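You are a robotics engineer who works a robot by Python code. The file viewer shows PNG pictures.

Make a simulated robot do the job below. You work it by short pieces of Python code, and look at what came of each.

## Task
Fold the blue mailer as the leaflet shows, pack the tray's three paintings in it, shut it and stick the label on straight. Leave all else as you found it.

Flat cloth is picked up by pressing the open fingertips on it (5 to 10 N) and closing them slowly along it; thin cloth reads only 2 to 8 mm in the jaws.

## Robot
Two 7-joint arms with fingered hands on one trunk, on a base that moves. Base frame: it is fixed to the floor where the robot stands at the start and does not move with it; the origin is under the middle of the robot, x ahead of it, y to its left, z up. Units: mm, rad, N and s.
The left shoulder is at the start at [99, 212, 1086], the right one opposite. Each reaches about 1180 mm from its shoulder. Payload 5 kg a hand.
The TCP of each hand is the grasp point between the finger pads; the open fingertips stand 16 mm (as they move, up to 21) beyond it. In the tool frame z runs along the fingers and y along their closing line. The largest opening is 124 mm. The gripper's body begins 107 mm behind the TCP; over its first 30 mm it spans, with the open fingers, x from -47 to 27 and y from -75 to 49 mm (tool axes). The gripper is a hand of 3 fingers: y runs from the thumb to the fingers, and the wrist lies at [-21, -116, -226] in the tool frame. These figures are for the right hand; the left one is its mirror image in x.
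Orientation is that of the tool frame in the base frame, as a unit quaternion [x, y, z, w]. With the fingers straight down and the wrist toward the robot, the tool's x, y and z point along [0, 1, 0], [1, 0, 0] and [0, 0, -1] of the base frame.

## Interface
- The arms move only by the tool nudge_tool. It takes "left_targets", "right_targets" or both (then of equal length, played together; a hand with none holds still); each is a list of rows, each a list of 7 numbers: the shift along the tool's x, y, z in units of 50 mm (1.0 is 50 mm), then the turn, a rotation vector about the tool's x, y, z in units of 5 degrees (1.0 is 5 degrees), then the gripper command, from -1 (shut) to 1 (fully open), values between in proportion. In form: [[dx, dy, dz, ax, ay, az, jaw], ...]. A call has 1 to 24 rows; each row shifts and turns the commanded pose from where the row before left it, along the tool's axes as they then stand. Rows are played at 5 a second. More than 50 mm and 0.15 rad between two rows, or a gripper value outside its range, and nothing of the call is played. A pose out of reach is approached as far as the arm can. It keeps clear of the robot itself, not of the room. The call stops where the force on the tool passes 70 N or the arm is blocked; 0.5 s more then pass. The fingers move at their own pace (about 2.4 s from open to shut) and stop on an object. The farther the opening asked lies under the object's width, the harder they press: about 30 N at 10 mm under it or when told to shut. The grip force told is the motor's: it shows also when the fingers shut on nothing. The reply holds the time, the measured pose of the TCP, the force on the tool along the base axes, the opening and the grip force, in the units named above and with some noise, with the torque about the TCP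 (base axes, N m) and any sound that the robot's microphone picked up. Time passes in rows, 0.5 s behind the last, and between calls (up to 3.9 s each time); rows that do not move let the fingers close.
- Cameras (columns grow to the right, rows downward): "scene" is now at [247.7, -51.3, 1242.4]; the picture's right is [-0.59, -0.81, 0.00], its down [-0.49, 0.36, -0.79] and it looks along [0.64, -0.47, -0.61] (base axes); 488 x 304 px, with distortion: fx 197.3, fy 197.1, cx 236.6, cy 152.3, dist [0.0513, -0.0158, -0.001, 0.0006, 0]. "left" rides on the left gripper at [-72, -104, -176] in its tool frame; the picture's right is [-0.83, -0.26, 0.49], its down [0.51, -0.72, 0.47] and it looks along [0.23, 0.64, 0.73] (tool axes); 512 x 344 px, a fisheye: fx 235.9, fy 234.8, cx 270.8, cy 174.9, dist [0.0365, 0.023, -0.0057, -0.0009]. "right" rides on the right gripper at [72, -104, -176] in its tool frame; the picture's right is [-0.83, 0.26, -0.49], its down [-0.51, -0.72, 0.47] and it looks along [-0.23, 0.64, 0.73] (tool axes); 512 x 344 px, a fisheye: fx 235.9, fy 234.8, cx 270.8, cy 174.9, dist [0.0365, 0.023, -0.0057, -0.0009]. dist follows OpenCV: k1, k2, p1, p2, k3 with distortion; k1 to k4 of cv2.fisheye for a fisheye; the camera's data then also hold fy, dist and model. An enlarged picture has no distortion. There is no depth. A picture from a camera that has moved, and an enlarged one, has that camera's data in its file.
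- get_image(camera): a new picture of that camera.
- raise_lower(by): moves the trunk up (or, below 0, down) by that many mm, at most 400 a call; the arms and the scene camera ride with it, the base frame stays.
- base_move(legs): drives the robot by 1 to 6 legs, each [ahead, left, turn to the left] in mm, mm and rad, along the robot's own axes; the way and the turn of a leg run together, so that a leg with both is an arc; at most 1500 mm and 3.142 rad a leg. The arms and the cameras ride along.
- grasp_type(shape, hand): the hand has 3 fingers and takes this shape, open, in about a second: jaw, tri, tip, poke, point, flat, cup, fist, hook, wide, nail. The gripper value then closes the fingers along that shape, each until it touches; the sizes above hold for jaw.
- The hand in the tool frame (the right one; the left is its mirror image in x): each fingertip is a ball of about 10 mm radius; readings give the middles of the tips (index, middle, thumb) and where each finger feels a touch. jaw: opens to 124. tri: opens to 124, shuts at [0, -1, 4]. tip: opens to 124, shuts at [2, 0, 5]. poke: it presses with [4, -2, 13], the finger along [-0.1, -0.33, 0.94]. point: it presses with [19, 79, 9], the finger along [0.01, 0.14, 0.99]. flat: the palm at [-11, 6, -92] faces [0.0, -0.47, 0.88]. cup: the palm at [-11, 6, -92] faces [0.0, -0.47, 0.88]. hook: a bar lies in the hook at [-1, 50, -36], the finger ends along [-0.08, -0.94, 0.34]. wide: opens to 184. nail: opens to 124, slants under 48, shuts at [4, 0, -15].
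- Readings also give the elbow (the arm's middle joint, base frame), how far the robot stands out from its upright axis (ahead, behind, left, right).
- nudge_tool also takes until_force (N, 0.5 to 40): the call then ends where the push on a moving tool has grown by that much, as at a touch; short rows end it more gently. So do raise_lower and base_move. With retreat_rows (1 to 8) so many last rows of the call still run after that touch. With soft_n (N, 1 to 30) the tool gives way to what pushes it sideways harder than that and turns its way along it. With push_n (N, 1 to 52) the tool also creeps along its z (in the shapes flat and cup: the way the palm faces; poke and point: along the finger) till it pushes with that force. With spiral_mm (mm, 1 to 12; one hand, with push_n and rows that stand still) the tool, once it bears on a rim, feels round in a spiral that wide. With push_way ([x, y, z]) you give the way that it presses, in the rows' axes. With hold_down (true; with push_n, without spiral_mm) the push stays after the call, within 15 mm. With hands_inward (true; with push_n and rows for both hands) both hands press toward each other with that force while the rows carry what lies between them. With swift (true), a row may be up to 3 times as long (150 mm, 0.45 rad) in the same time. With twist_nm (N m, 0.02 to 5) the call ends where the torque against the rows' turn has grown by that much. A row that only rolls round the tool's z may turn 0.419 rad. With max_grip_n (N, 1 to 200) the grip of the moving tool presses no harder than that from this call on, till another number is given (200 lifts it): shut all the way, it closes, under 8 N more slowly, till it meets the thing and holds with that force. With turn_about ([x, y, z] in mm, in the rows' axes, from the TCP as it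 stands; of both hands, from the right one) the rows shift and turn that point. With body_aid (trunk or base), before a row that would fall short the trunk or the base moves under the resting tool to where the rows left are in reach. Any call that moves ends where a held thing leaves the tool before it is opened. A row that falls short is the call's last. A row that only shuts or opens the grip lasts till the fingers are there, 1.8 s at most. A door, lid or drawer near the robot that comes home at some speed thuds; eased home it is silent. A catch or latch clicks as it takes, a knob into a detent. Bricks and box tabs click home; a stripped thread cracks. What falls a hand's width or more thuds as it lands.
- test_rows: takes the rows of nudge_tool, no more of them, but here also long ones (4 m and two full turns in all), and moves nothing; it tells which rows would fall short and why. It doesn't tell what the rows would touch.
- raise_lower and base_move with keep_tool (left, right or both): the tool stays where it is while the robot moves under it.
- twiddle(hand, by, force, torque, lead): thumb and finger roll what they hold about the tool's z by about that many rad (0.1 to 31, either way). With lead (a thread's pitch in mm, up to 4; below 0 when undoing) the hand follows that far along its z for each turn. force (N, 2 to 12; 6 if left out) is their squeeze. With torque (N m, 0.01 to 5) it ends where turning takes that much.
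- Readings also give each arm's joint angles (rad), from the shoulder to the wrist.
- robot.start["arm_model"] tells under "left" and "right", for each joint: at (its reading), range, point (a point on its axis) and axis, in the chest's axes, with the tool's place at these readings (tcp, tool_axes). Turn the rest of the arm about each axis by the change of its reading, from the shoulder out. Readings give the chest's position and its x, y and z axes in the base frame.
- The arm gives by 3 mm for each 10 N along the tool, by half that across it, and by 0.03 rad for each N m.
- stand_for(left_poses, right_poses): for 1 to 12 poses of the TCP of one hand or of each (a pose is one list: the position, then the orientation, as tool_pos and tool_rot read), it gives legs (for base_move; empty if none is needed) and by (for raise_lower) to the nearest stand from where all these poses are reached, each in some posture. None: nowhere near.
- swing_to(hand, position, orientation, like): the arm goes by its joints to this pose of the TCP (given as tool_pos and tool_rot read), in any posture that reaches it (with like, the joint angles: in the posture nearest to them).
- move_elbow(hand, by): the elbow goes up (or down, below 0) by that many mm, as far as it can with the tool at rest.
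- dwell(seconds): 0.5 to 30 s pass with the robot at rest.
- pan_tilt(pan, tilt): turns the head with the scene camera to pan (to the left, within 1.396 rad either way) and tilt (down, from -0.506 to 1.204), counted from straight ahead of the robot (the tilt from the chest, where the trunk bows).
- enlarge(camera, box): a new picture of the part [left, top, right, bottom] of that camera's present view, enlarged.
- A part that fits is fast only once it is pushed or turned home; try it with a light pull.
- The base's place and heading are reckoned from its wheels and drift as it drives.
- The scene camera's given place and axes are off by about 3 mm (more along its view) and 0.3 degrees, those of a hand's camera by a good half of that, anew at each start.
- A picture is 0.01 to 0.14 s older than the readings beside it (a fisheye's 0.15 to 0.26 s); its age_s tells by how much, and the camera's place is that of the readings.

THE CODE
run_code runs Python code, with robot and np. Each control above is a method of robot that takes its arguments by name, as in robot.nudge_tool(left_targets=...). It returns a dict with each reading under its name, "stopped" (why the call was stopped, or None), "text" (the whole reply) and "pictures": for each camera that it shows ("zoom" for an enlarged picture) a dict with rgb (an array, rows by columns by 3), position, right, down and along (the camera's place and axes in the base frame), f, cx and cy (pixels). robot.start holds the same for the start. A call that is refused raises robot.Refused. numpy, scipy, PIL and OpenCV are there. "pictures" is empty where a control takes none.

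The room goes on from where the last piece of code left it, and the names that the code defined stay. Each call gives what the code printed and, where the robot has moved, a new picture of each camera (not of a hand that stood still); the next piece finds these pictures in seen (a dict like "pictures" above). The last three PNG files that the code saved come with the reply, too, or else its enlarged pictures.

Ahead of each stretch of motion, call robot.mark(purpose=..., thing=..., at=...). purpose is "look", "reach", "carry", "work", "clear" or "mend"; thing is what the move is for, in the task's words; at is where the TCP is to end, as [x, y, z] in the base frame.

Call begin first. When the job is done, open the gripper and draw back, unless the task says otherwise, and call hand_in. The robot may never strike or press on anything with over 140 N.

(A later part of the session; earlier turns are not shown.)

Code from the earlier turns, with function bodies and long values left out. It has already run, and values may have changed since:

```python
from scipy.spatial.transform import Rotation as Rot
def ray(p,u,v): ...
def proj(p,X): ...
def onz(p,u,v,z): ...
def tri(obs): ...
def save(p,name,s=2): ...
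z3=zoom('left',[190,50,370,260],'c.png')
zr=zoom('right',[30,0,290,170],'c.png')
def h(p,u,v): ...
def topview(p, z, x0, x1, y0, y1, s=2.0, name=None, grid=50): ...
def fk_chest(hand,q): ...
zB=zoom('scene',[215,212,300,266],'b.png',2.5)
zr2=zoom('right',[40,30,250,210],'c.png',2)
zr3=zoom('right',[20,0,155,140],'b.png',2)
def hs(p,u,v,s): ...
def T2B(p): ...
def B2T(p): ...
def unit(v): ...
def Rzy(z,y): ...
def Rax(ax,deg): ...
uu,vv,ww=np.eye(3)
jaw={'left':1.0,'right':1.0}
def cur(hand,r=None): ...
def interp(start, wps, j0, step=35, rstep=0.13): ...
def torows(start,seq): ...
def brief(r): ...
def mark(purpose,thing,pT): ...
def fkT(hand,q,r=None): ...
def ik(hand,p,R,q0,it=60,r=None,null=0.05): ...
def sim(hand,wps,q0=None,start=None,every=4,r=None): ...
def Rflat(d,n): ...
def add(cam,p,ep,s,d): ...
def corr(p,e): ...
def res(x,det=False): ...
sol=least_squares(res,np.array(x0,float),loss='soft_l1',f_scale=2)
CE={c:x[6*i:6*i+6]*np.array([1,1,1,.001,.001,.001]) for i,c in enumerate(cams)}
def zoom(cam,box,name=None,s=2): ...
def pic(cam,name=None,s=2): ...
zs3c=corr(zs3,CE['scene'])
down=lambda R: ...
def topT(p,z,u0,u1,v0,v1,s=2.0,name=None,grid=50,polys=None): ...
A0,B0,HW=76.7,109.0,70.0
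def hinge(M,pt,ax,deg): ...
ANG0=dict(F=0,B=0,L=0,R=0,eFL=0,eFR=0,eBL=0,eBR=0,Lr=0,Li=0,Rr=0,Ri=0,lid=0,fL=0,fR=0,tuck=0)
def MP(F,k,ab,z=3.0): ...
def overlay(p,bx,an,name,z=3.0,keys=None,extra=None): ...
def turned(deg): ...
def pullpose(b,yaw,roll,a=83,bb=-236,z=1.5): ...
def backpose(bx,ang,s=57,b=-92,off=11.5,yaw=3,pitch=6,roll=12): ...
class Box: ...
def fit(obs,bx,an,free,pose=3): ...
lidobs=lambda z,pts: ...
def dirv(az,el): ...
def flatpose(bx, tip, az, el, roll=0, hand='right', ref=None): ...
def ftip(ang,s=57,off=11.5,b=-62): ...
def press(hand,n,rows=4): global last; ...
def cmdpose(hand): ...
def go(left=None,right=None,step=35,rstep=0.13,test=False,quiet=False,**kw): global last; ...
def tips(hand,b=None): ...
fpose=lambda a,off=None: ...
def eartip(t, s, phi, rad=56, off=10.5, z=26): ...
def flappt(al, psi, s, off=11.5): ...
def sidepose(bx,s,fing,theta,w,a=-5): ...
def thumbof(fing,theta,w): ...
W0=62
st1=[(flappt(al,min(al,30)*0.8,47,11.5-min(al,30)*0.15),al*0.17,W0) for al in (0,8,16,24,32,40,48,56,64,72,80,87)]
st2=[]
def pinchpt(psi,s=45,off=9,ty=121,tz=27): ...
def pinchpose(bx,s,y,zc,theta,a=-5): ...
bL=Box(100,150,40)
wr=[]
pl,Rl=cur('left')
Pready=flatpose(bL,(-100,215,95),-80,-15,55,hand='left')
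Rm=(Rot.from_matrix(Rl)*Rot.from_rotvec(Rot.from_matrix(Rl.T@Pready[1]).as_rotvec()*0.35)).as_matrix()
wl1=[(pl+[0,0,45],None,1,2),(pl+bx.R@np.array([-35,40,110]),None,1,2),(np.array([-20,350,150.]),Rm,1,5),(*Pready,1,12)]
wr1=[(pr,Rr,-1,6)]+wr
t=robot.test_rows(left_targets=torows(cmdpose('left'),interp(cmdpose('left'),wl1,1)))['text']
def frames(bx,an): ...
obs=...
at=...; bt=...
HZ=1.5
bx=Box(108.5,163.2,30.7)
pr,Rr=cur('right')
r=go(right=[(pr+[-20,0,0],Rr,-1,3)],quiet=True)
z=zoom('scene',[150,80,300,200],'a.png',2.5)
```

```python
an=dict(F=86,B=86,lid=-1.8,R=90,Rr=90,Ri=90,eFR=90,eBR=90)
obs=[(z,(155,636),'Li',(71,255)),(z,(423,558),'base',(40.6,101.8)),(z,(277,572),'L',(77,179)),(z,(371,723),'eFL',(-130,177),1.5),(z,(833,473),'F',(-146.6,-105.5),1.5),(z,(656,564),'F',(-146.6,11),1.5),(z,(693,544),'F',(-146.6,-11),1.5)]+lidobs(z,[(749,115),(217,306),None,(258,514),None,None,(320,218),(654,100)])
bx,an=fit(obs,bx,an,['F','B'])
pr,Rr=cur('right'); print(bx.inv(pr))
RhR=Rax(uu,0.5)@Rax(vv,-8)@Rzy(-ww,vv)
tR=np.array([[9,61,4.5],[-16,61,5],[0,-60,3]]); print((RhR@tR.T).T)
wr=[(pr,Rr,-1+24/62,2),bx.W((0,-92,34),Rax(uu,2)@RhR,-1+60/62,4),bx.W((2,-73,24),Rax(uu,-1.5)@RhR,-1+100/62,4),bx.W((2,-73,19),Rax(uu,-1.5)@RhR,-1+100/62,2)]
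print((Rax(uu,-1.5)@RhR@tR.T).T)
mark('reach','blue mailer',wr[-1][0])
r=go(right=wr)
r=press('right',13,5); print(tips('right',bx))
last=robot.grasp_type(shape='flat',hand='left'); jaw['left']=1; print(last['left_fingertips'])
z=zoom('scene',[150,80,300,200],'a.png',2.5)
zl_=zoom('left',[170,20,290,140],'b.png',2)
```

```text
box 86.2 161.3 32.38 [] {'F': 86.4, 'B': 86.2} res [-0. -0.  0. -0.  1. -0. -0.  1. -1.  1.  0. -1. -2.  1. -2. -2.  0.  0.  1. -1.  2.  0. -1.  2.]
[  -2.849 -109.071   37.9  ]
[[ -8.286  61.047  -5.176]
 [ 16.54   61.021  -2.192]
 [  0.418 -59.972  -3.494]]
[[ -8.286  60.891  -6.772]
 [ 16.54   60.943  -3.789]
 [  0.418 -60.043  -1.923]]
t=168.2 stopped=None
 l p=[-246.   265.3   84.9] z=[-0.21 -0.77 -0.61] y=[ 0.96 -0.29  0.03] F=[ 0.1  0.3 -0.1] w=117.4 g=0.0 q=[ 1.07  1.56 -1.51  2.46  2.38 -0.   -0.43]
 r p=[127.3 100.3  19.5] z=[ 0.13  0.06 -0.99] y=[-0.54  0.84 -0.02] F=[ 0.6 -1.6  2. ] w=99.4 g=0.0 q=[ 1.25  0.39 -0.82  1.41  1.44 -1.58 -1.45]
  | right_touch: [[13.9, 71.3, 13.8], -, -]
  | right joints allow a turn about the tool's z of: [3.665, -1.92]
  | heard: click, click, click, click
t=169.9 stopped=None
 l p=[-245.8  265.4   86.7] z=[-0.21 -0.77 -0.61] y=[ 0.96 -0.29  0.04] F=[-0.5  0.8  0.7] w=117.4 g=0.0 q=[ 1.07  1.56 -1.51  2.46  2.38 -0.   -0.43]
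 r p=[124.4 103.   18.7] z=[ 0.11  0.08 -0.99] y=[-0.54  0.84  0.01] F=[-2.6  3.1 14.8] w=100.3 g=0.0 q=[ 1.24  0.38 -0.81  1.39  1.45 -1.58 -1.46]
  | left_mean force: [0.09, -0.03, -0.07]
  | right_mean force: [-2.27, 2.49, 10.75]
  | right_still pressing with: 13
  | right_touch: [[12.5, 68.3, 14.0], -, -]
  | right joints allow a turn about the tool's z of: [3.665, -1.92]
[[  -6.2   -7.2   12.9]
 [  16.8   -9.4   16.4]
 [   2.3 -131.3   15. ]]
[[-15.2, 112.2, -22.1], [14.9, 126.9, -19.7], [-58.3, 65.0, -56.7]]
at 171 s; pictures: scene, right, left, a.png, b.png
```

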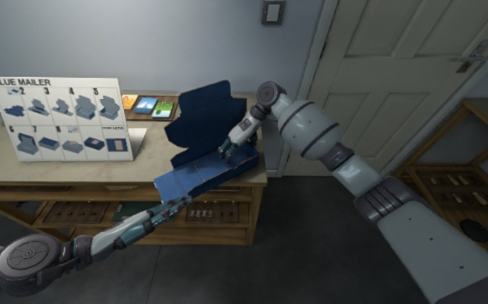

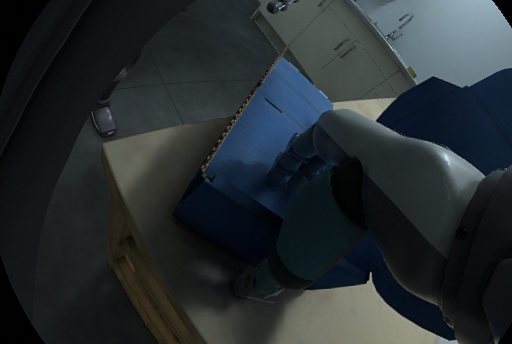

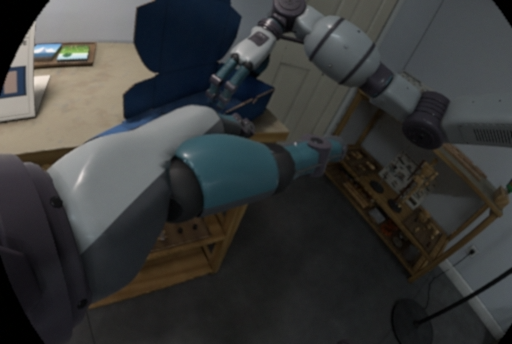

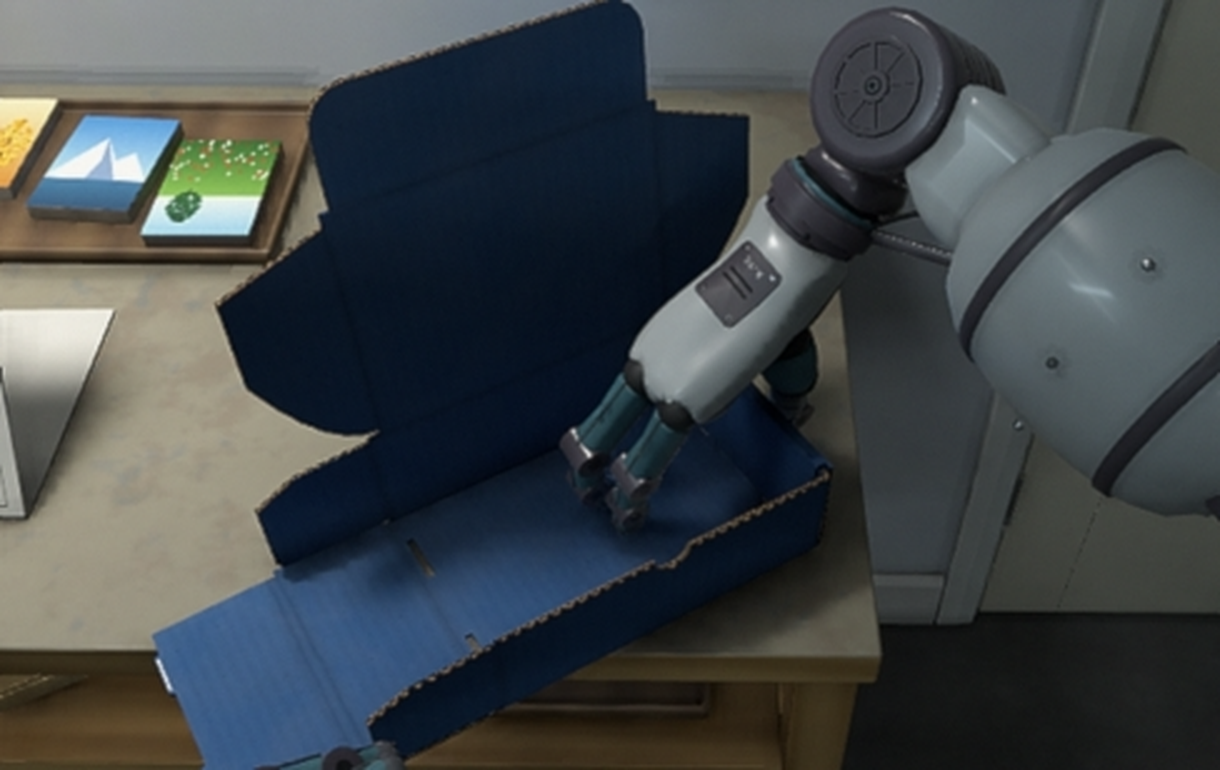

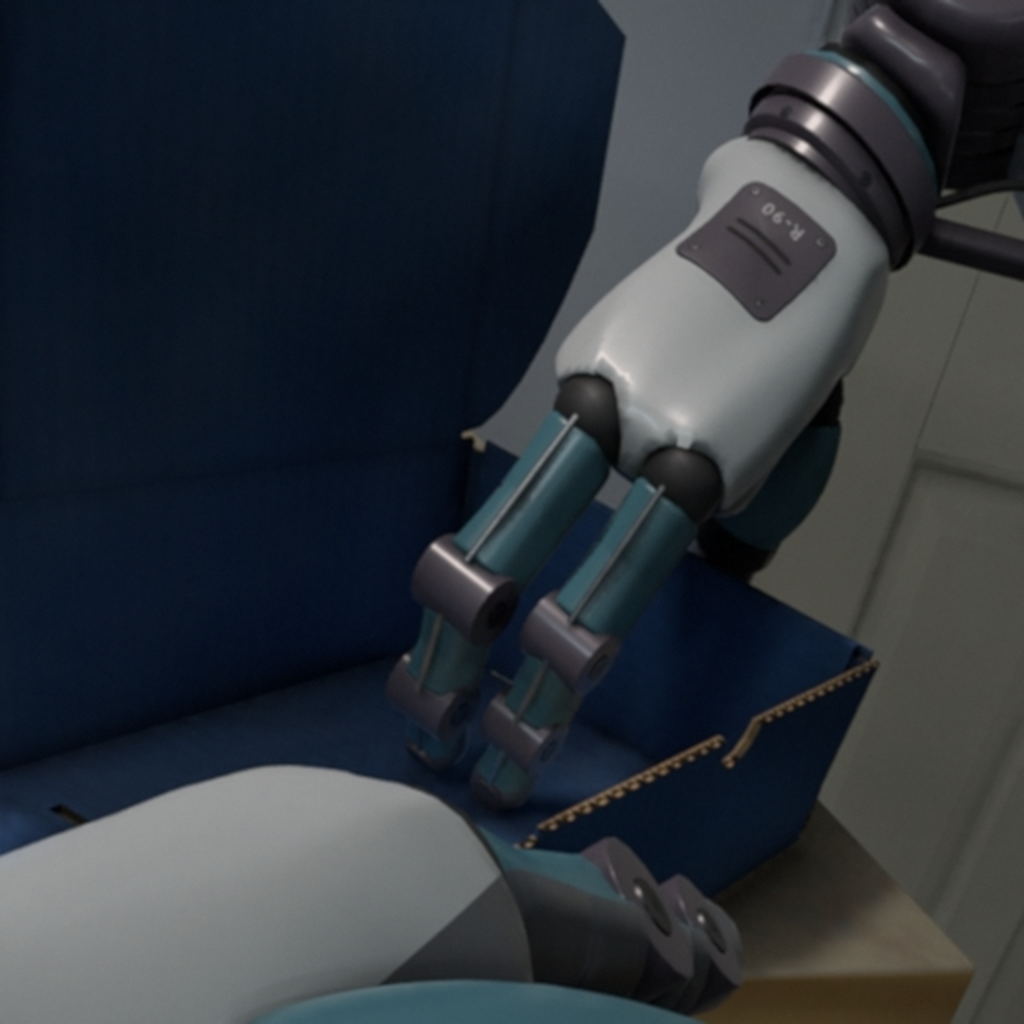

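```python
obs=[(z,(152,634),'Li',(71,255)),(z,(421,557),'base',(40.6,101.8)),(z,(274,570),'L',(77,179)),(z,(367,723),'eFL',(-130,177),1.5),(z,(831,473),'F',(-146.6,-105.5),1.5),(z,(653,563),'F',(-146.6,11),1.5),(z,(690,544),'F',(-146.6,-11),1.5)]+lidobs(z,[(749,117),(216,304),None,(255,512),None,None,(320,216),(654,102)])
bx,an=fit(obs,bx,an,['F','B']); print(tips('left',bx))
FL=lambda tip,az,roll:flatpose(bx,tip,-az,-15,roll,hand='left')
w1=[FL((-112,180,55),74,55),FL(eartip(-1,1,0,off=21),70,55)]
w2=[(*FL(eartip(-1,1,ph,off=9.5),70+ph*0.2,55+ph*0.15),1,1) for ph in list(range(0,121,10))+[125]]
w2+=[(*FL(eartip(-1,1,ph,off=12),94,73),1,1) for ph in (108,93,78)]
w3=[FL((30,190,32),100,73),FL((82,200,30),104,73),FL((101,190,28),104,73),FL(eartip(1,1,0,off=21),104,73)]
w4=[(*FL(eartip(1,1,ph,off=9.5),104-ph*0.2,73),1,1) for ph in list(range(0,121,10))+[125]]
w4+=[(*FL(eartip(1,1,ph,off=12),80,73),1,1) for ph in (108,93,78)]
go(left=w1+w2,test=True); go(left=w1+w2+w3+w4,test=True); _=sim('left',w1+w2+w3+w4,every=5)
```

```text
box 86.1 163.0 32.06 [] {'F': 86.2, 'B': 86.5} res [ 1. -1. -0. -0.  2. -0. -0. -1. -1.  2.  0. -0. -2.  1. -2. -3. -0.  1.  2. -0.  1.  2. -1.  1.]
[[-146.9  185.   116.1]
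 [-124.3  184.1   91.3]
 [-178.4  222.8  169.7]]
21 rows: every row is in reach
45 rows: every row is in reach
4 [-185.  281.   24.] q [ 0.41  1.35 -0.75  2.21  2.19 -0.25 -0.25] err 0.0 0.00 elbow [-510.  790.  332.] wrist [-234.  505.  134.]
9 [-133.  297.   34.] q [ 0.37  1.11 -0.45  2.01  2.1  -0.74 -0.11] err 0.0 0.00 elbow [-512.  750.  232.] wrist [-140.  533.  127.]
14 [-97. 276.  43.] q [ 0.52  0.89 -0.41  1.84  2.03 -1.09  0.01] err 0.0 0.00 elbow [-467.  691.  153.] wrist [-61. 517. 118.]
19 [-114.  343.   45.] q [ 0.42  0.88 -0.22  1.8   2.05 -1.27 -0.05] err 0.0 0.00 elbow [-498.  692.  149.] wrist [-70. 582. 120.]
24 [-35. 450.  45.] q [ 0.75  0.88 -0.38  1.38  2.13 -1.59 -0.24] err 0.0 0.00 elbow [-399.  688.  174.] wrist [ 41. 681. 120.]
29 [-63. 389.  43.] q [ 0.57  0.87 -0.28  1.6   2.08 -1.4  -0.12] err 0.0 0.00 elbow [-449.  686.  152.] wrist [-11. 626. 118.]
34 [-83. 321.  43.] q [ 0.4   0.8  -0.17  1.82  1.94 -1.18  0.06] err 0.0 0.00 elbow [-503.  667.  122.] wrist [-73. 564. 118.]
39 [-62. 266.  43.] q [ 0.37  0.72 -0.18  1.92  1.76 -1.01  0.23] err 0.0 0.00 elbow [-513.  640.   96.] wrist [-91. 507. 118.]
42 [-88. 308.  43.] q [ 0.29  0.75 -0.07  1.92  1.83 -1.07  0.16] err 0.0 0.00 elbow [-543.  652.  106.] wrist [-112.  550.  118.]
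at 171 s; pictures: scene
```

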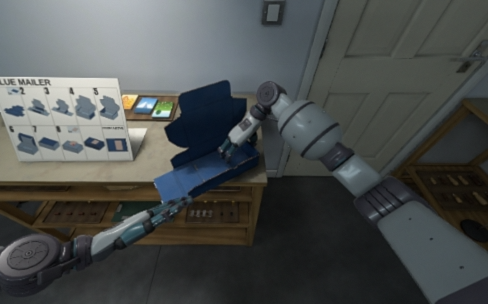

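```python
w3=[FL((30,190,32),98,73),FL((82,200,30),101,73),FL((101,190,28),101,73),FL(eartip(1,1,0,off=21),101,73)]
w4=[(*FL(eartip(1,1,ph,off=9.5),101-ph*0.18,73),1,1) for ph in list(range(0,121,10))+[125]]
w4+=[(*FL(eartip(1,1,ph,off=12),80,73),1,1) for ph in (108,93,78)]
mark('work','blue mailer',w2[-1][0])
r=go(left=w1+w2,rstep=0.145)
if not r['stopped']:
    mark('work','blue mailer',w4[-1][0])
    r=go(left=w3+w4,rstep=0.145)
z=zoom('scene',[150,80,300,200],'a.png',2.5)
zr_=zoom('right',[190,40,350,200],'b.png',2)
```

```text
t=176.0 stopped=None
 l p=[-122.3  310.8   42.4] z=[-0.55 -0.74 -0.37] y=[ 0.82 -0.56 -0.1 ] F=[ 2.1  2.  -0.3] w=0.2 g=0.0 q=[ 0.91  1.23 -1.07  1.87  2.53 -0.8  -0.36]
 r p=[126.4 100.3  18.9] z=[ 0.12  0.07 -0.99] y=[-0.54  0.84 -0.  ] F=[-0.4 -2.2 12.3] w=100.3 g=0.1 q=[ 1.24  0.39 -0.81  1.4   1.45 -1.58 -1.45]
  | left_touch: [-, [10.2, 146.3, -26.0], -]
  | right_still pressing with: 13
  | right_touch: [[14.8, 67.1, 14.1], -, -]
  | left joints allow a turn about the tool's z of: [2.618, -3.491]
t=182.0 stopped=None
 l p=[-87.  308.6  42.2] z=[-0.38 -0.85 -0.37] y=[ 0.92 -0.37 -0.1 ] F=[ 0.6 -0.4 -0.7] w=119.4 g=0.1 q=[ 0.84  1.25 -1.01  1.91  2.57 -0.59 -0.33]
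 r p=[126.3  99.6  18.9] z=[ 0.11  0.08 -0.99] y=[-0.54  0.84  0.01] F=[-2.6 -0.7 13.8] w=99.7 g=0.1 q=[ 1.24  0.38 -0.81  1.4   1.45 -1.58 -1.46]
  | right_still pressing with: 13
  | right_touch: [[14.0, 66.2, 13.5], -, -]
  | left joints allow a turn about the tool's z of: [2.967, -3.491]
at 182 s; pictures: scene, left, a.png, b.png
```

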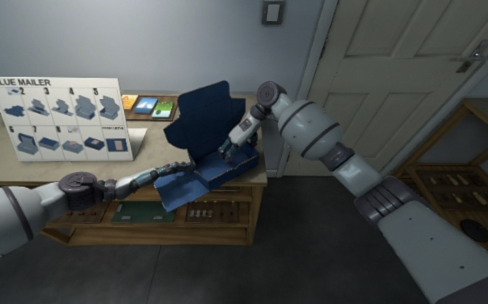

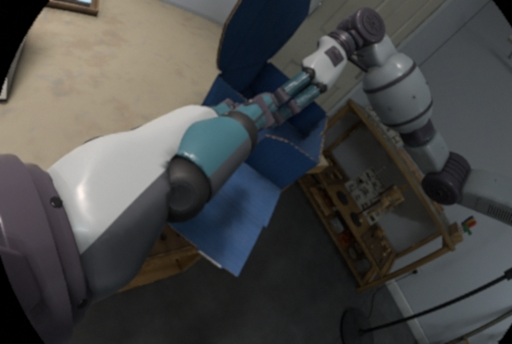

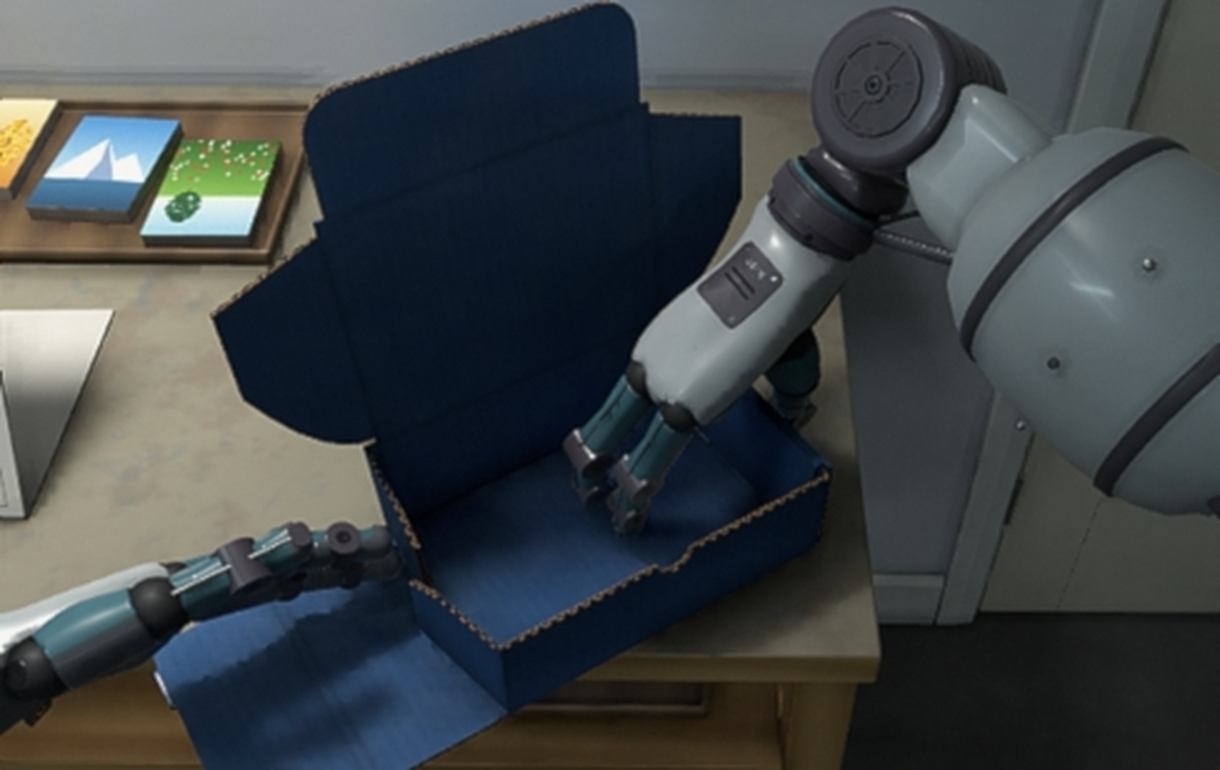

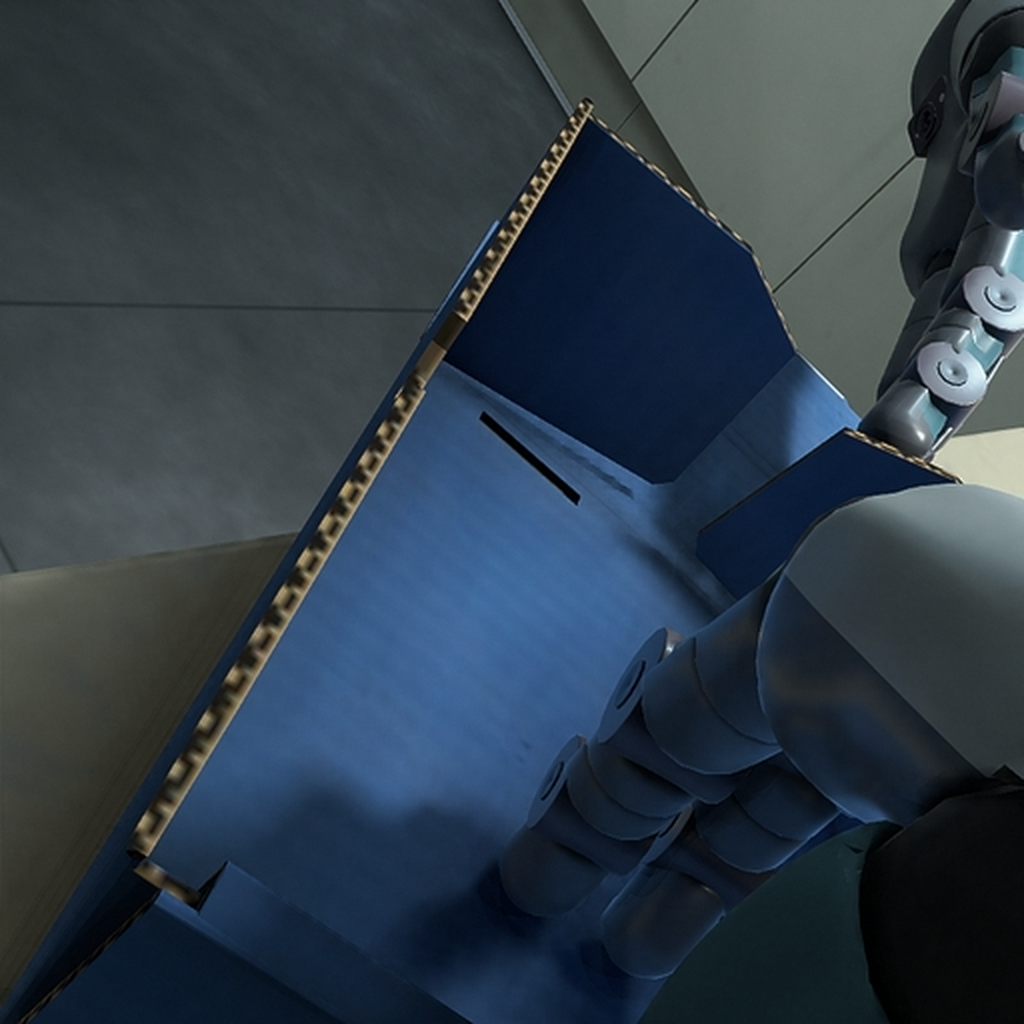

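```python
obs=[(z,(831,473),'F',(-146.6,-105.5),1.5),(z,(655,566),'F',(-146.6,11),1.5),(z,(692,547),'F',(-146.6,-11),1.5),(z,(499,648),'F',(-146.6,105.5),1.5),(z,(412,582),'eFL',(-130,177),1.5),(z,(419,549),'eBL',(130,177),1.5),(z,(505,712),'base',(-78,109),0),(zr_,(530,458),'base',(-40.6,101.8)),(zr_,(588,100),'F',(-146.6,105.5),1.5),(zr_,(137,855),'F',(-146.6,-105.5),1.5)]+lidobs(z,[(741,119),(213,317),None,None,None,None,(315,226),(648,104)])
bx,an=fit(obs,bx,dict(an,eFL=80,eBL=80),['F','B','eFL','eBL'])
p,R=cur('left'); AA=-8
wl0=[(p+bx.R@np.array([10,70,25]),R,1),sidepose(bx,1,(305,75),20,100,a=AA),sidepose(bx,1,(290,-22),0,W0,a=AA),sidepose(bx,1,(233,-21),0,W0,a=AA)]
W1=[(*sidepose(bx,1,*x,a=AA),1) for x in st1]
print([np.round(bx.P((AA,*thumbof(*x)))) for x in st1[:7]], bx.P((AA+15,233,-21)))
go(left=wl0,test=True); go(left=wl0+W1+[sidepose(bx,1,(90,28),97,10)],test=True)
```

```text
box 83.9 165.7 33.75 [] {'F': 86.1, 'B': 87.8, 'eFL': 78.3, 'eBL': 89.1} res [-6.  0. -3. -1. -6. -1. -5. -0. -2. -3. -0. -0. -5.  6. -2. -0. -4. 10. -6.  3. -4. -2. -4.  3. -0.  4. -3.  4.]
[array([-52., 354., -92.]), array([-53., 356., -68.]), array([-51., 354., -44.]), array([-47., 347., -22.]), array([-41., 338.,  -4.]), array([-36., 330.,   9.]), array([-29., 321.,  20.])] [-39.778 363.282 -21.   ]
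20 rows: every row is in reach
44 rows: every row is in reach
at 182 s; pictures: scene
```

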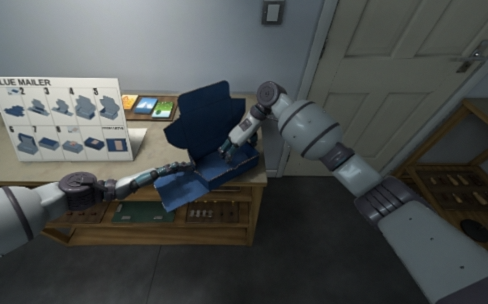

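```python
mark('reach','blue mailer',wl0[-1][0])
last=robot.grasp_type(shape='jaw',hand='left'); jaw['left']=1
r=go(left=wl0,rstep=0.145,quiet=True)
if not r['stopped']:
    mark('work','blue mailer',W1[-1][0])
    r=go(left=W1)
print(tips('left',bx),tips('right',bx))
z=zoom('scene',[150,80,300,200],'a.png',2.5)
zr_=zoom('right',[190,40,350,200],'b.png',2)
```

```text
t=190.7 stopped=None
 l p=[ 12.3 259.4  85.9] z=[ 0.54 -0.8  -0.25] y=[ 0.14 -0.21  0.97] F=[-0.4  0.5  1.5] w=62.7 g=0.2 q=[ 0.3   0.27  0.08  1.82  2.23 -0.98 -1.65]
 r p=[126.3  99.3  19.2] z=[ 0.11  0.08 -0.99] y=[-0.54  0.84  0.01] F=[-1.6 -0.8 14.4] w=101.1 g=0.1 q=[ 1.24  0.39 -0.81  1.4   1.45 -1.58 -1.46]
  | left_touch: [-, [9.2, 38.8, 16.0], -]
  | right_still pressing with: 13
  | right_touch: [[13.3, 66.0, 15.6], -, -]
  | left joints allow a turn about the tool's z of: [2.094, -1.745]
[[-15.4 101.9 125.8]
 [  8.9 103.3 123.4]
 [ -7.6 124.3  44.5]] [[  -7.9  -19.7   12.1]
 [  15.6  -18.9   16.8]
 [  -1.8 -140.3   15.7]]
at 191 s; pictures: scene, left, a.png, b.png
```

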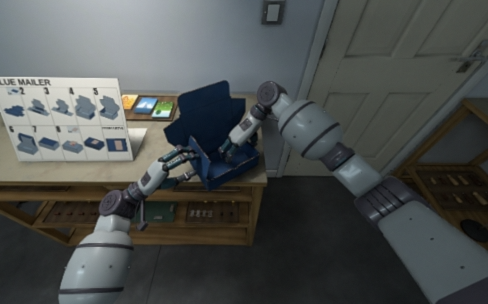

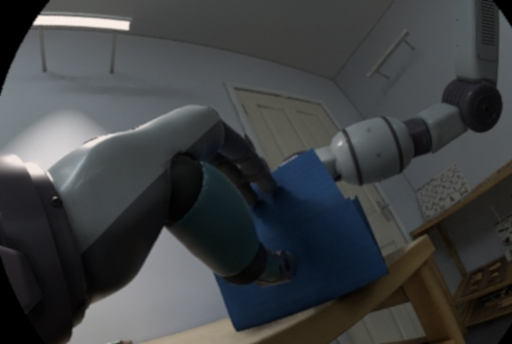

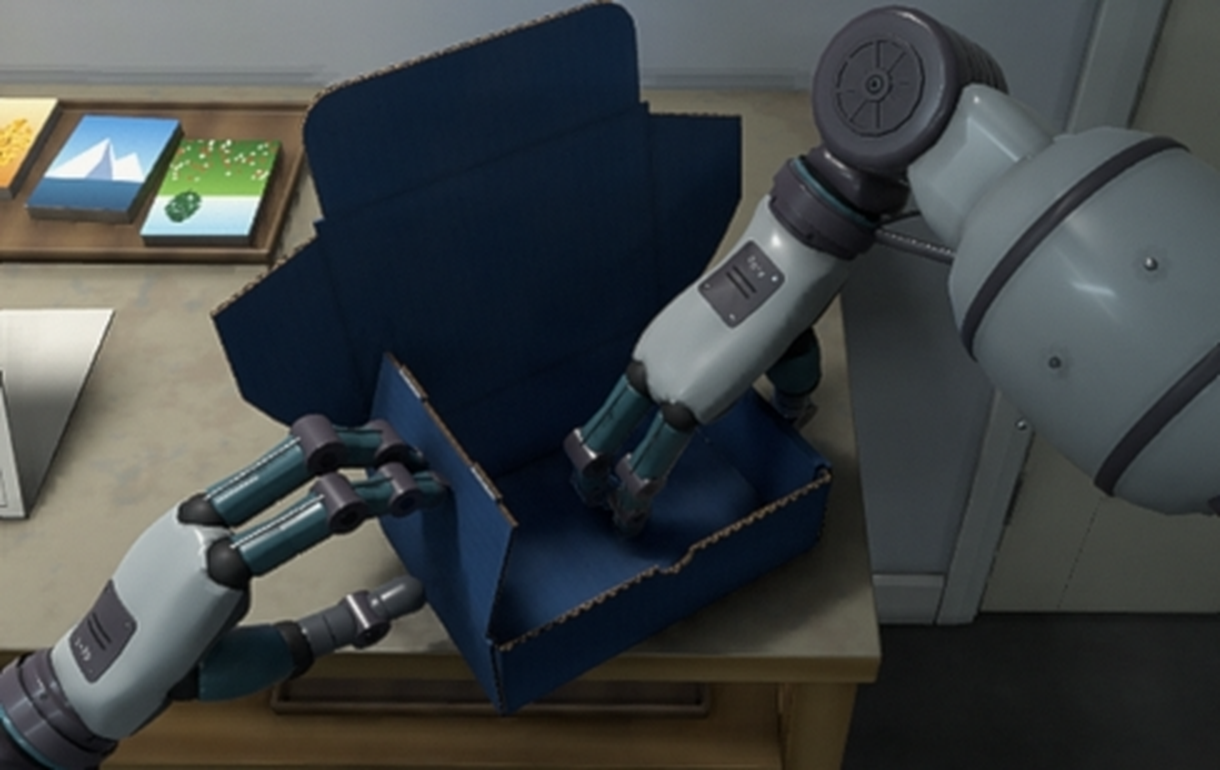

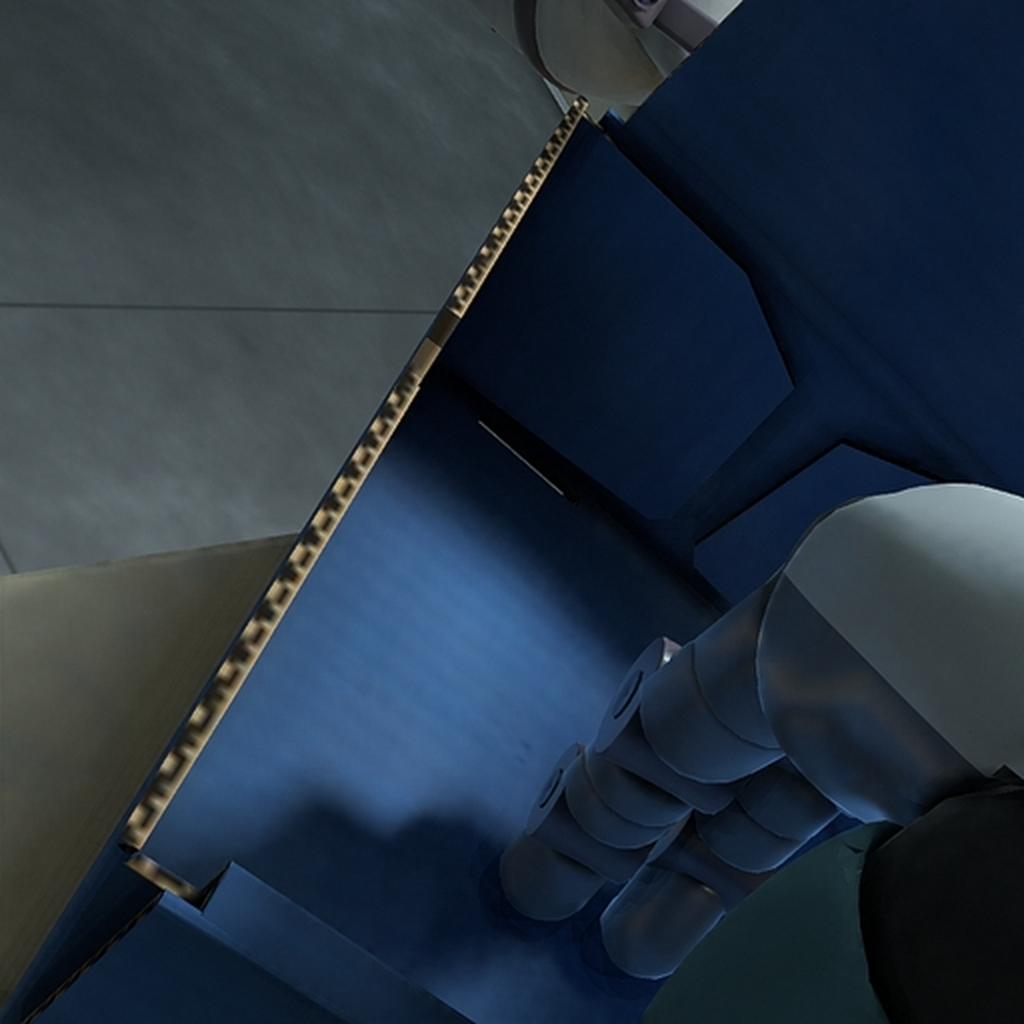

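```python
AA=-4
st3L=[pinchpt(p_,s=s_,ty=121,tz=tz) for p_,s_,tz in ((108,47,26),(117,48,25),(126,49,24),(135,50,23),(144,51,22),(153,52,21),(162,53,21))]
for x in st3L: print(np.round(x[0]),round(x[1]),round(x[2]))
W2=[(*sidepose(bx,1,*x,a=AA),2 if i<3 else 1) for i,x in enumerate(st2)]
W3=[(*sidepose(bx,1,*x,a=AA),1) for x in st3L]
W4=[(*pinchpose(bx,1,103,23,86,a=AA),-1+10/62,1),(*pinchpose(bx,1,104.5,23,84,a=AA),-1,1),(*pinchpose(bx,1,105.5,23,80,a=AA),-1,2),(*pinchpose(bx,1,105.5,23,76,a=AA),-1,2)]
mark('work','blue mailer',W4[-1][0])
r=go(left=W2+W3+W4,max_grip_n=40,rstep=0.148)
print(tips('left',bx),tips('right',bx),last['left_fingertips'])
z=zoom('scene',[150,80,300,200],'a.png',2.5)
zr_=zoom('right',[240,90,320,170],'b.png',2)
```

```text
[57. 69.] 56 57
[57. 61.] 61 53
[59. 53.] 65 49
[62. 45.] 70 43
[66. 37.] 74 37
[72. 31.] 79 30
[78. 25.] 85 23
t=195.6 stopped=None
 l p=[ 23.  250.6  25.2] z=[ 0.13 -0.19 -0.97] y=[ 0.54 -0.81  0.23] F=[ 2.7 -2.7  1.4] w=27.0 g=19.2 q=[ 0.69  0.78 -0.49  2.04  1.12 -0.97 -0.35]
 r p=[125.1 100.5  18.3] z=[ 0.11  0.08 -0.99] y=[-0.54  0.84  0.01] F=[-2.4  0.7 12.5] w=100.5 g=0.0 q=[ 1.24  0.38 -0.81  1.4   1.45 -1.58 -1.46]
  | left_touch: [[-8.6, 15.8, 6.0], [14.6, 16.9, 4.6], [-1.6, -7.0, 2.3]]
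  | right_still pressing with: 13
  | right_touch: [[13.6, 67.3, 14.5], -, -]
  | left joints allow a turn about the tool's z of: [3.316, -2.618]
[[-11.1  79.8  25.9]
 [ 11.9  79.7  26.2]
 [ -3.9 119.2  21.2]] [[  -8.2  -16.4   12.1]
 [  15.3  -17.2   15.9]
 [  -2.2 -138.7   14.8]] [[-7.7, 24.1, 5.1], [15.3, 24.3, 4.8], [-0.5, -15.3, 0.4]]
at 197 s; pictures: scene, left, a.png, b.png
```

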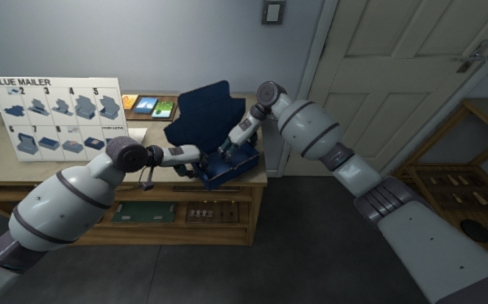

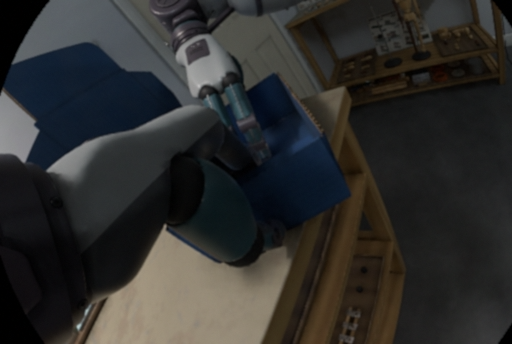

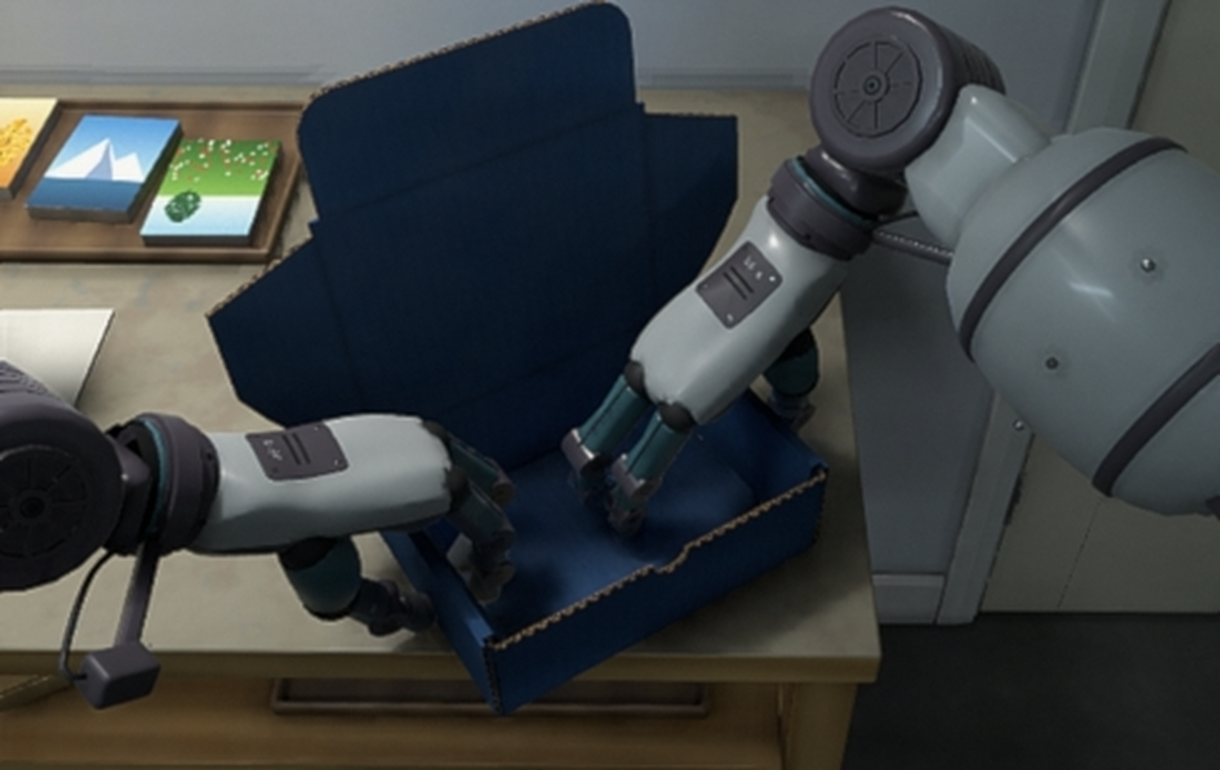

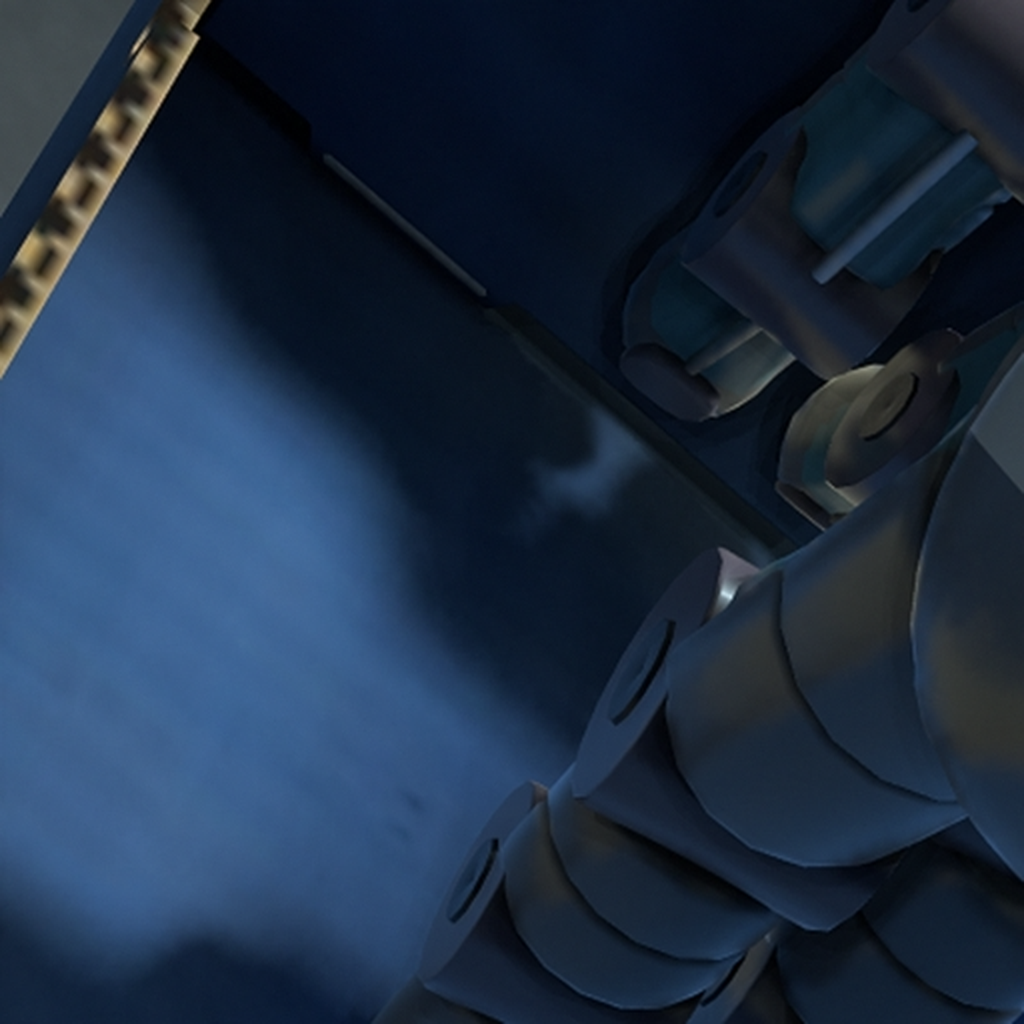

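```python
W5=[(*pinchpose(bx,1,105.5,23,t,a=AA),-1,1) for t in (76,74,72,70,68,68)]
r=go(left=W5); print(tips('left',bx),last['left_fingertips'])
zr_=zoom('right',[240,90,320,170],'b.png',2)
```

```text
t=199.0 stopped=None
 l p=[ 21.6 253.   24.4] z=[ 0.21 -0.3  -0.93] y=[ 0.52 -0.77  0.37] F=[ 0.6  1.7 -0.3] w=10.8 g=29.4 q=[ 0.6   0.8  -0.43  2.04  1.22 -0.82 -0.47]
 r p=[125.6 101.6  19.5] z=[ 0.12  0.08 -0.99] y=[-0.54  0.84  0.  ] F=[ 0.2 -0.5 15.3] w=101.3 g=0.1 q=[ 1.24  0.38 -0.81  1.4   1.45 -1.58 -1.46]
  | left_touch: [[-9.1, 7.9, 2.4], [15.3, 9.2, 1.8], [-1.2, -2.3, 3.6]]
  | right_still pressing with: 13
  | right_touch: [[13.7, 64.9, 14.9], -, -]
  | left joints allow a turn about the tool's z of: [3.142, -2.618]
[[-12.3  93.   24.1]
 [ 12.2  92.   26.2]
 [ -4.7 116.4  20.6]] [[-9.1, 13.1, 5.4], [15.4, 14.8, 4.0], [-1.4, -9.9, 0.1]]
at 199 s; pictures: scene, left, b.png
```

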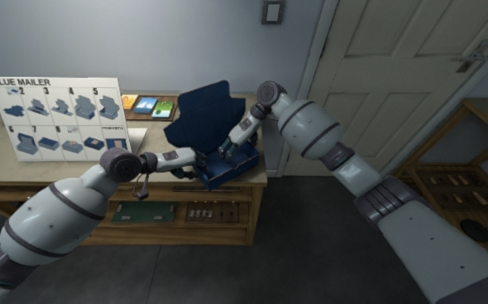

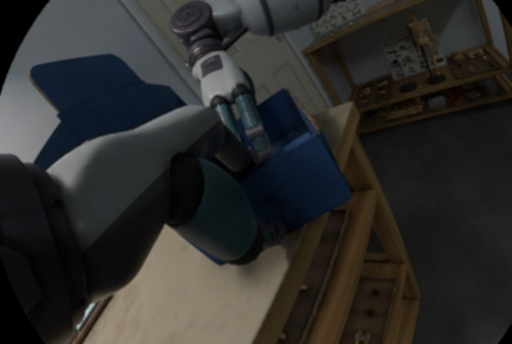

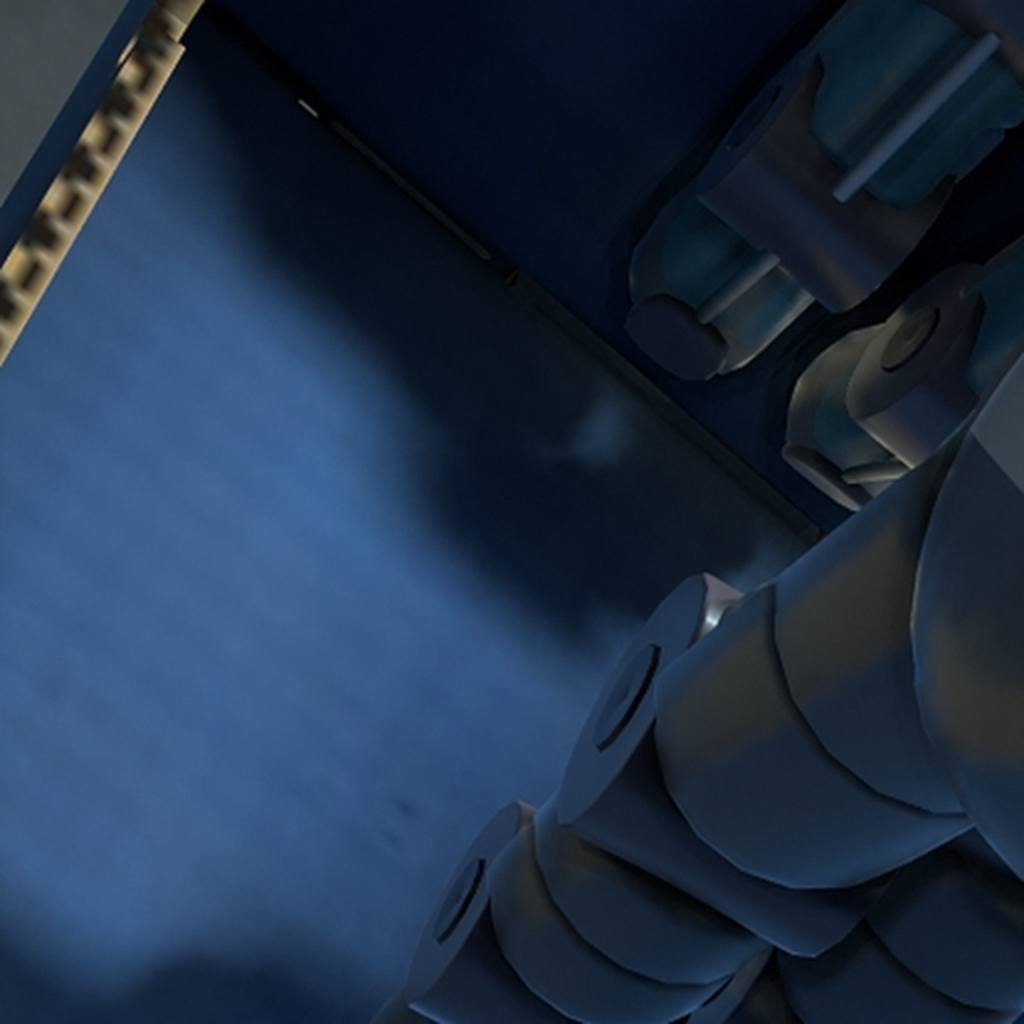

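```python
zt=zoom('scene',[112,85,192,135],'a.png',2.5)
od=x[18:21] if False else sol.x[18:21]
def old(p,cam):
    q=corr(p,CE[cam]); Rz=Rax(ww,od[2]*0.1); t=np.array([od[0],od[1],0])
    q['position']=Rz.T@(q['position']-t)
    for k in ('right','down','along'): q[k]=Rz.T@q[k]
    q['s']=2; return q
zro,zr2o=old(zr,'right'),old(zr2,'right'); zs3c['s']=2.5; zr3c=corr(zr3,CE['right']); zr3c['s']=2
def triT(obs):
    X,e=tri([hs(p,*uv,p['s']) for p,uv in obs]); return np.round(B2T(X),1),np.round(e,1)
P={'greenNL':[(481,436),(429,319),(185,233),(30,365)],'greenNR':[(583,506),(535,381),(306,235),(150,441)],'greenFR':[(663,492),(624,332),(344,126),(312,450)],
'blueNL':[(381,345),(325,222),(53,198),None],'blueNR':[(485,419),(433,292),(168,206),None],'blueFR':[(591,427),(543,259),(228,102),(244,385)],
'orNL':[(256,241),(196,128),None,None],'orNR':[(381,328),(319,201),(32,178),None],'orFR':[(496,340),(437,169),(88,79),(152,301)],
'trayNR':[(598,531),(548,402),(330,257),(157,463)],'trayFR':[(713,503),(681,323),(388,83),(405,477)],'standNear':[(58,490),(72,497),(50,555),None],'standFar':[(403,462),(353,367),(151,320),None]}
for k,v in P.items(): print(k,*triT([(p,uv) for p,uv in zip((zro,zr2o,zs3c,zr3c),v) if uv]))
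print('leaflet top right',triT([(old(z3,'left'),(367,57)),(dict(old(zB,'scene'),s=2.5),(1115,55))]))
```

```text
greenNL [352.2 513.6  19. ] [1.  2.1 0.5 0.9]
greenNR [354.  436.6  16.7] [0.8 1.2 1.  0.1]
greenFR [470.3 435.6  18.2] [2.2 1.2 1.  0.7]
blueNL [392.2 615.   16.4] [2.8 2.7 1.5]
blueNR [385.7 535.5  16. ] [1.6 2.2 1.4]
blueFR [499.2 524.6  17.7] [2.6 2.3 1.3 1.2]
orNL [415.3 717.8  15.7] [1.3 1.3]
orNR [414.7 635.8  15.5] [0.5 0.6 0.3]
orFR [528.4 632.7  18.7] [1.1 3.2 0.7 1.9]
trayNR [341.4 419.1  11.6] [1.6 3.9 2.8 1. ]
trayFR [535.2 418.9  12. ] [1.7 3.  0.9 1.5]
standNear [ 96.9 520.1   0.8] [2.1 0.8 1.5]
standFar [288.1 523.   -0. ] [1.8 1.  0.8]
leaflet top right (array([244.2, 519.5, 266.3]), array([0.2, 0.2]))
at 199 s; pictures: a.png
```

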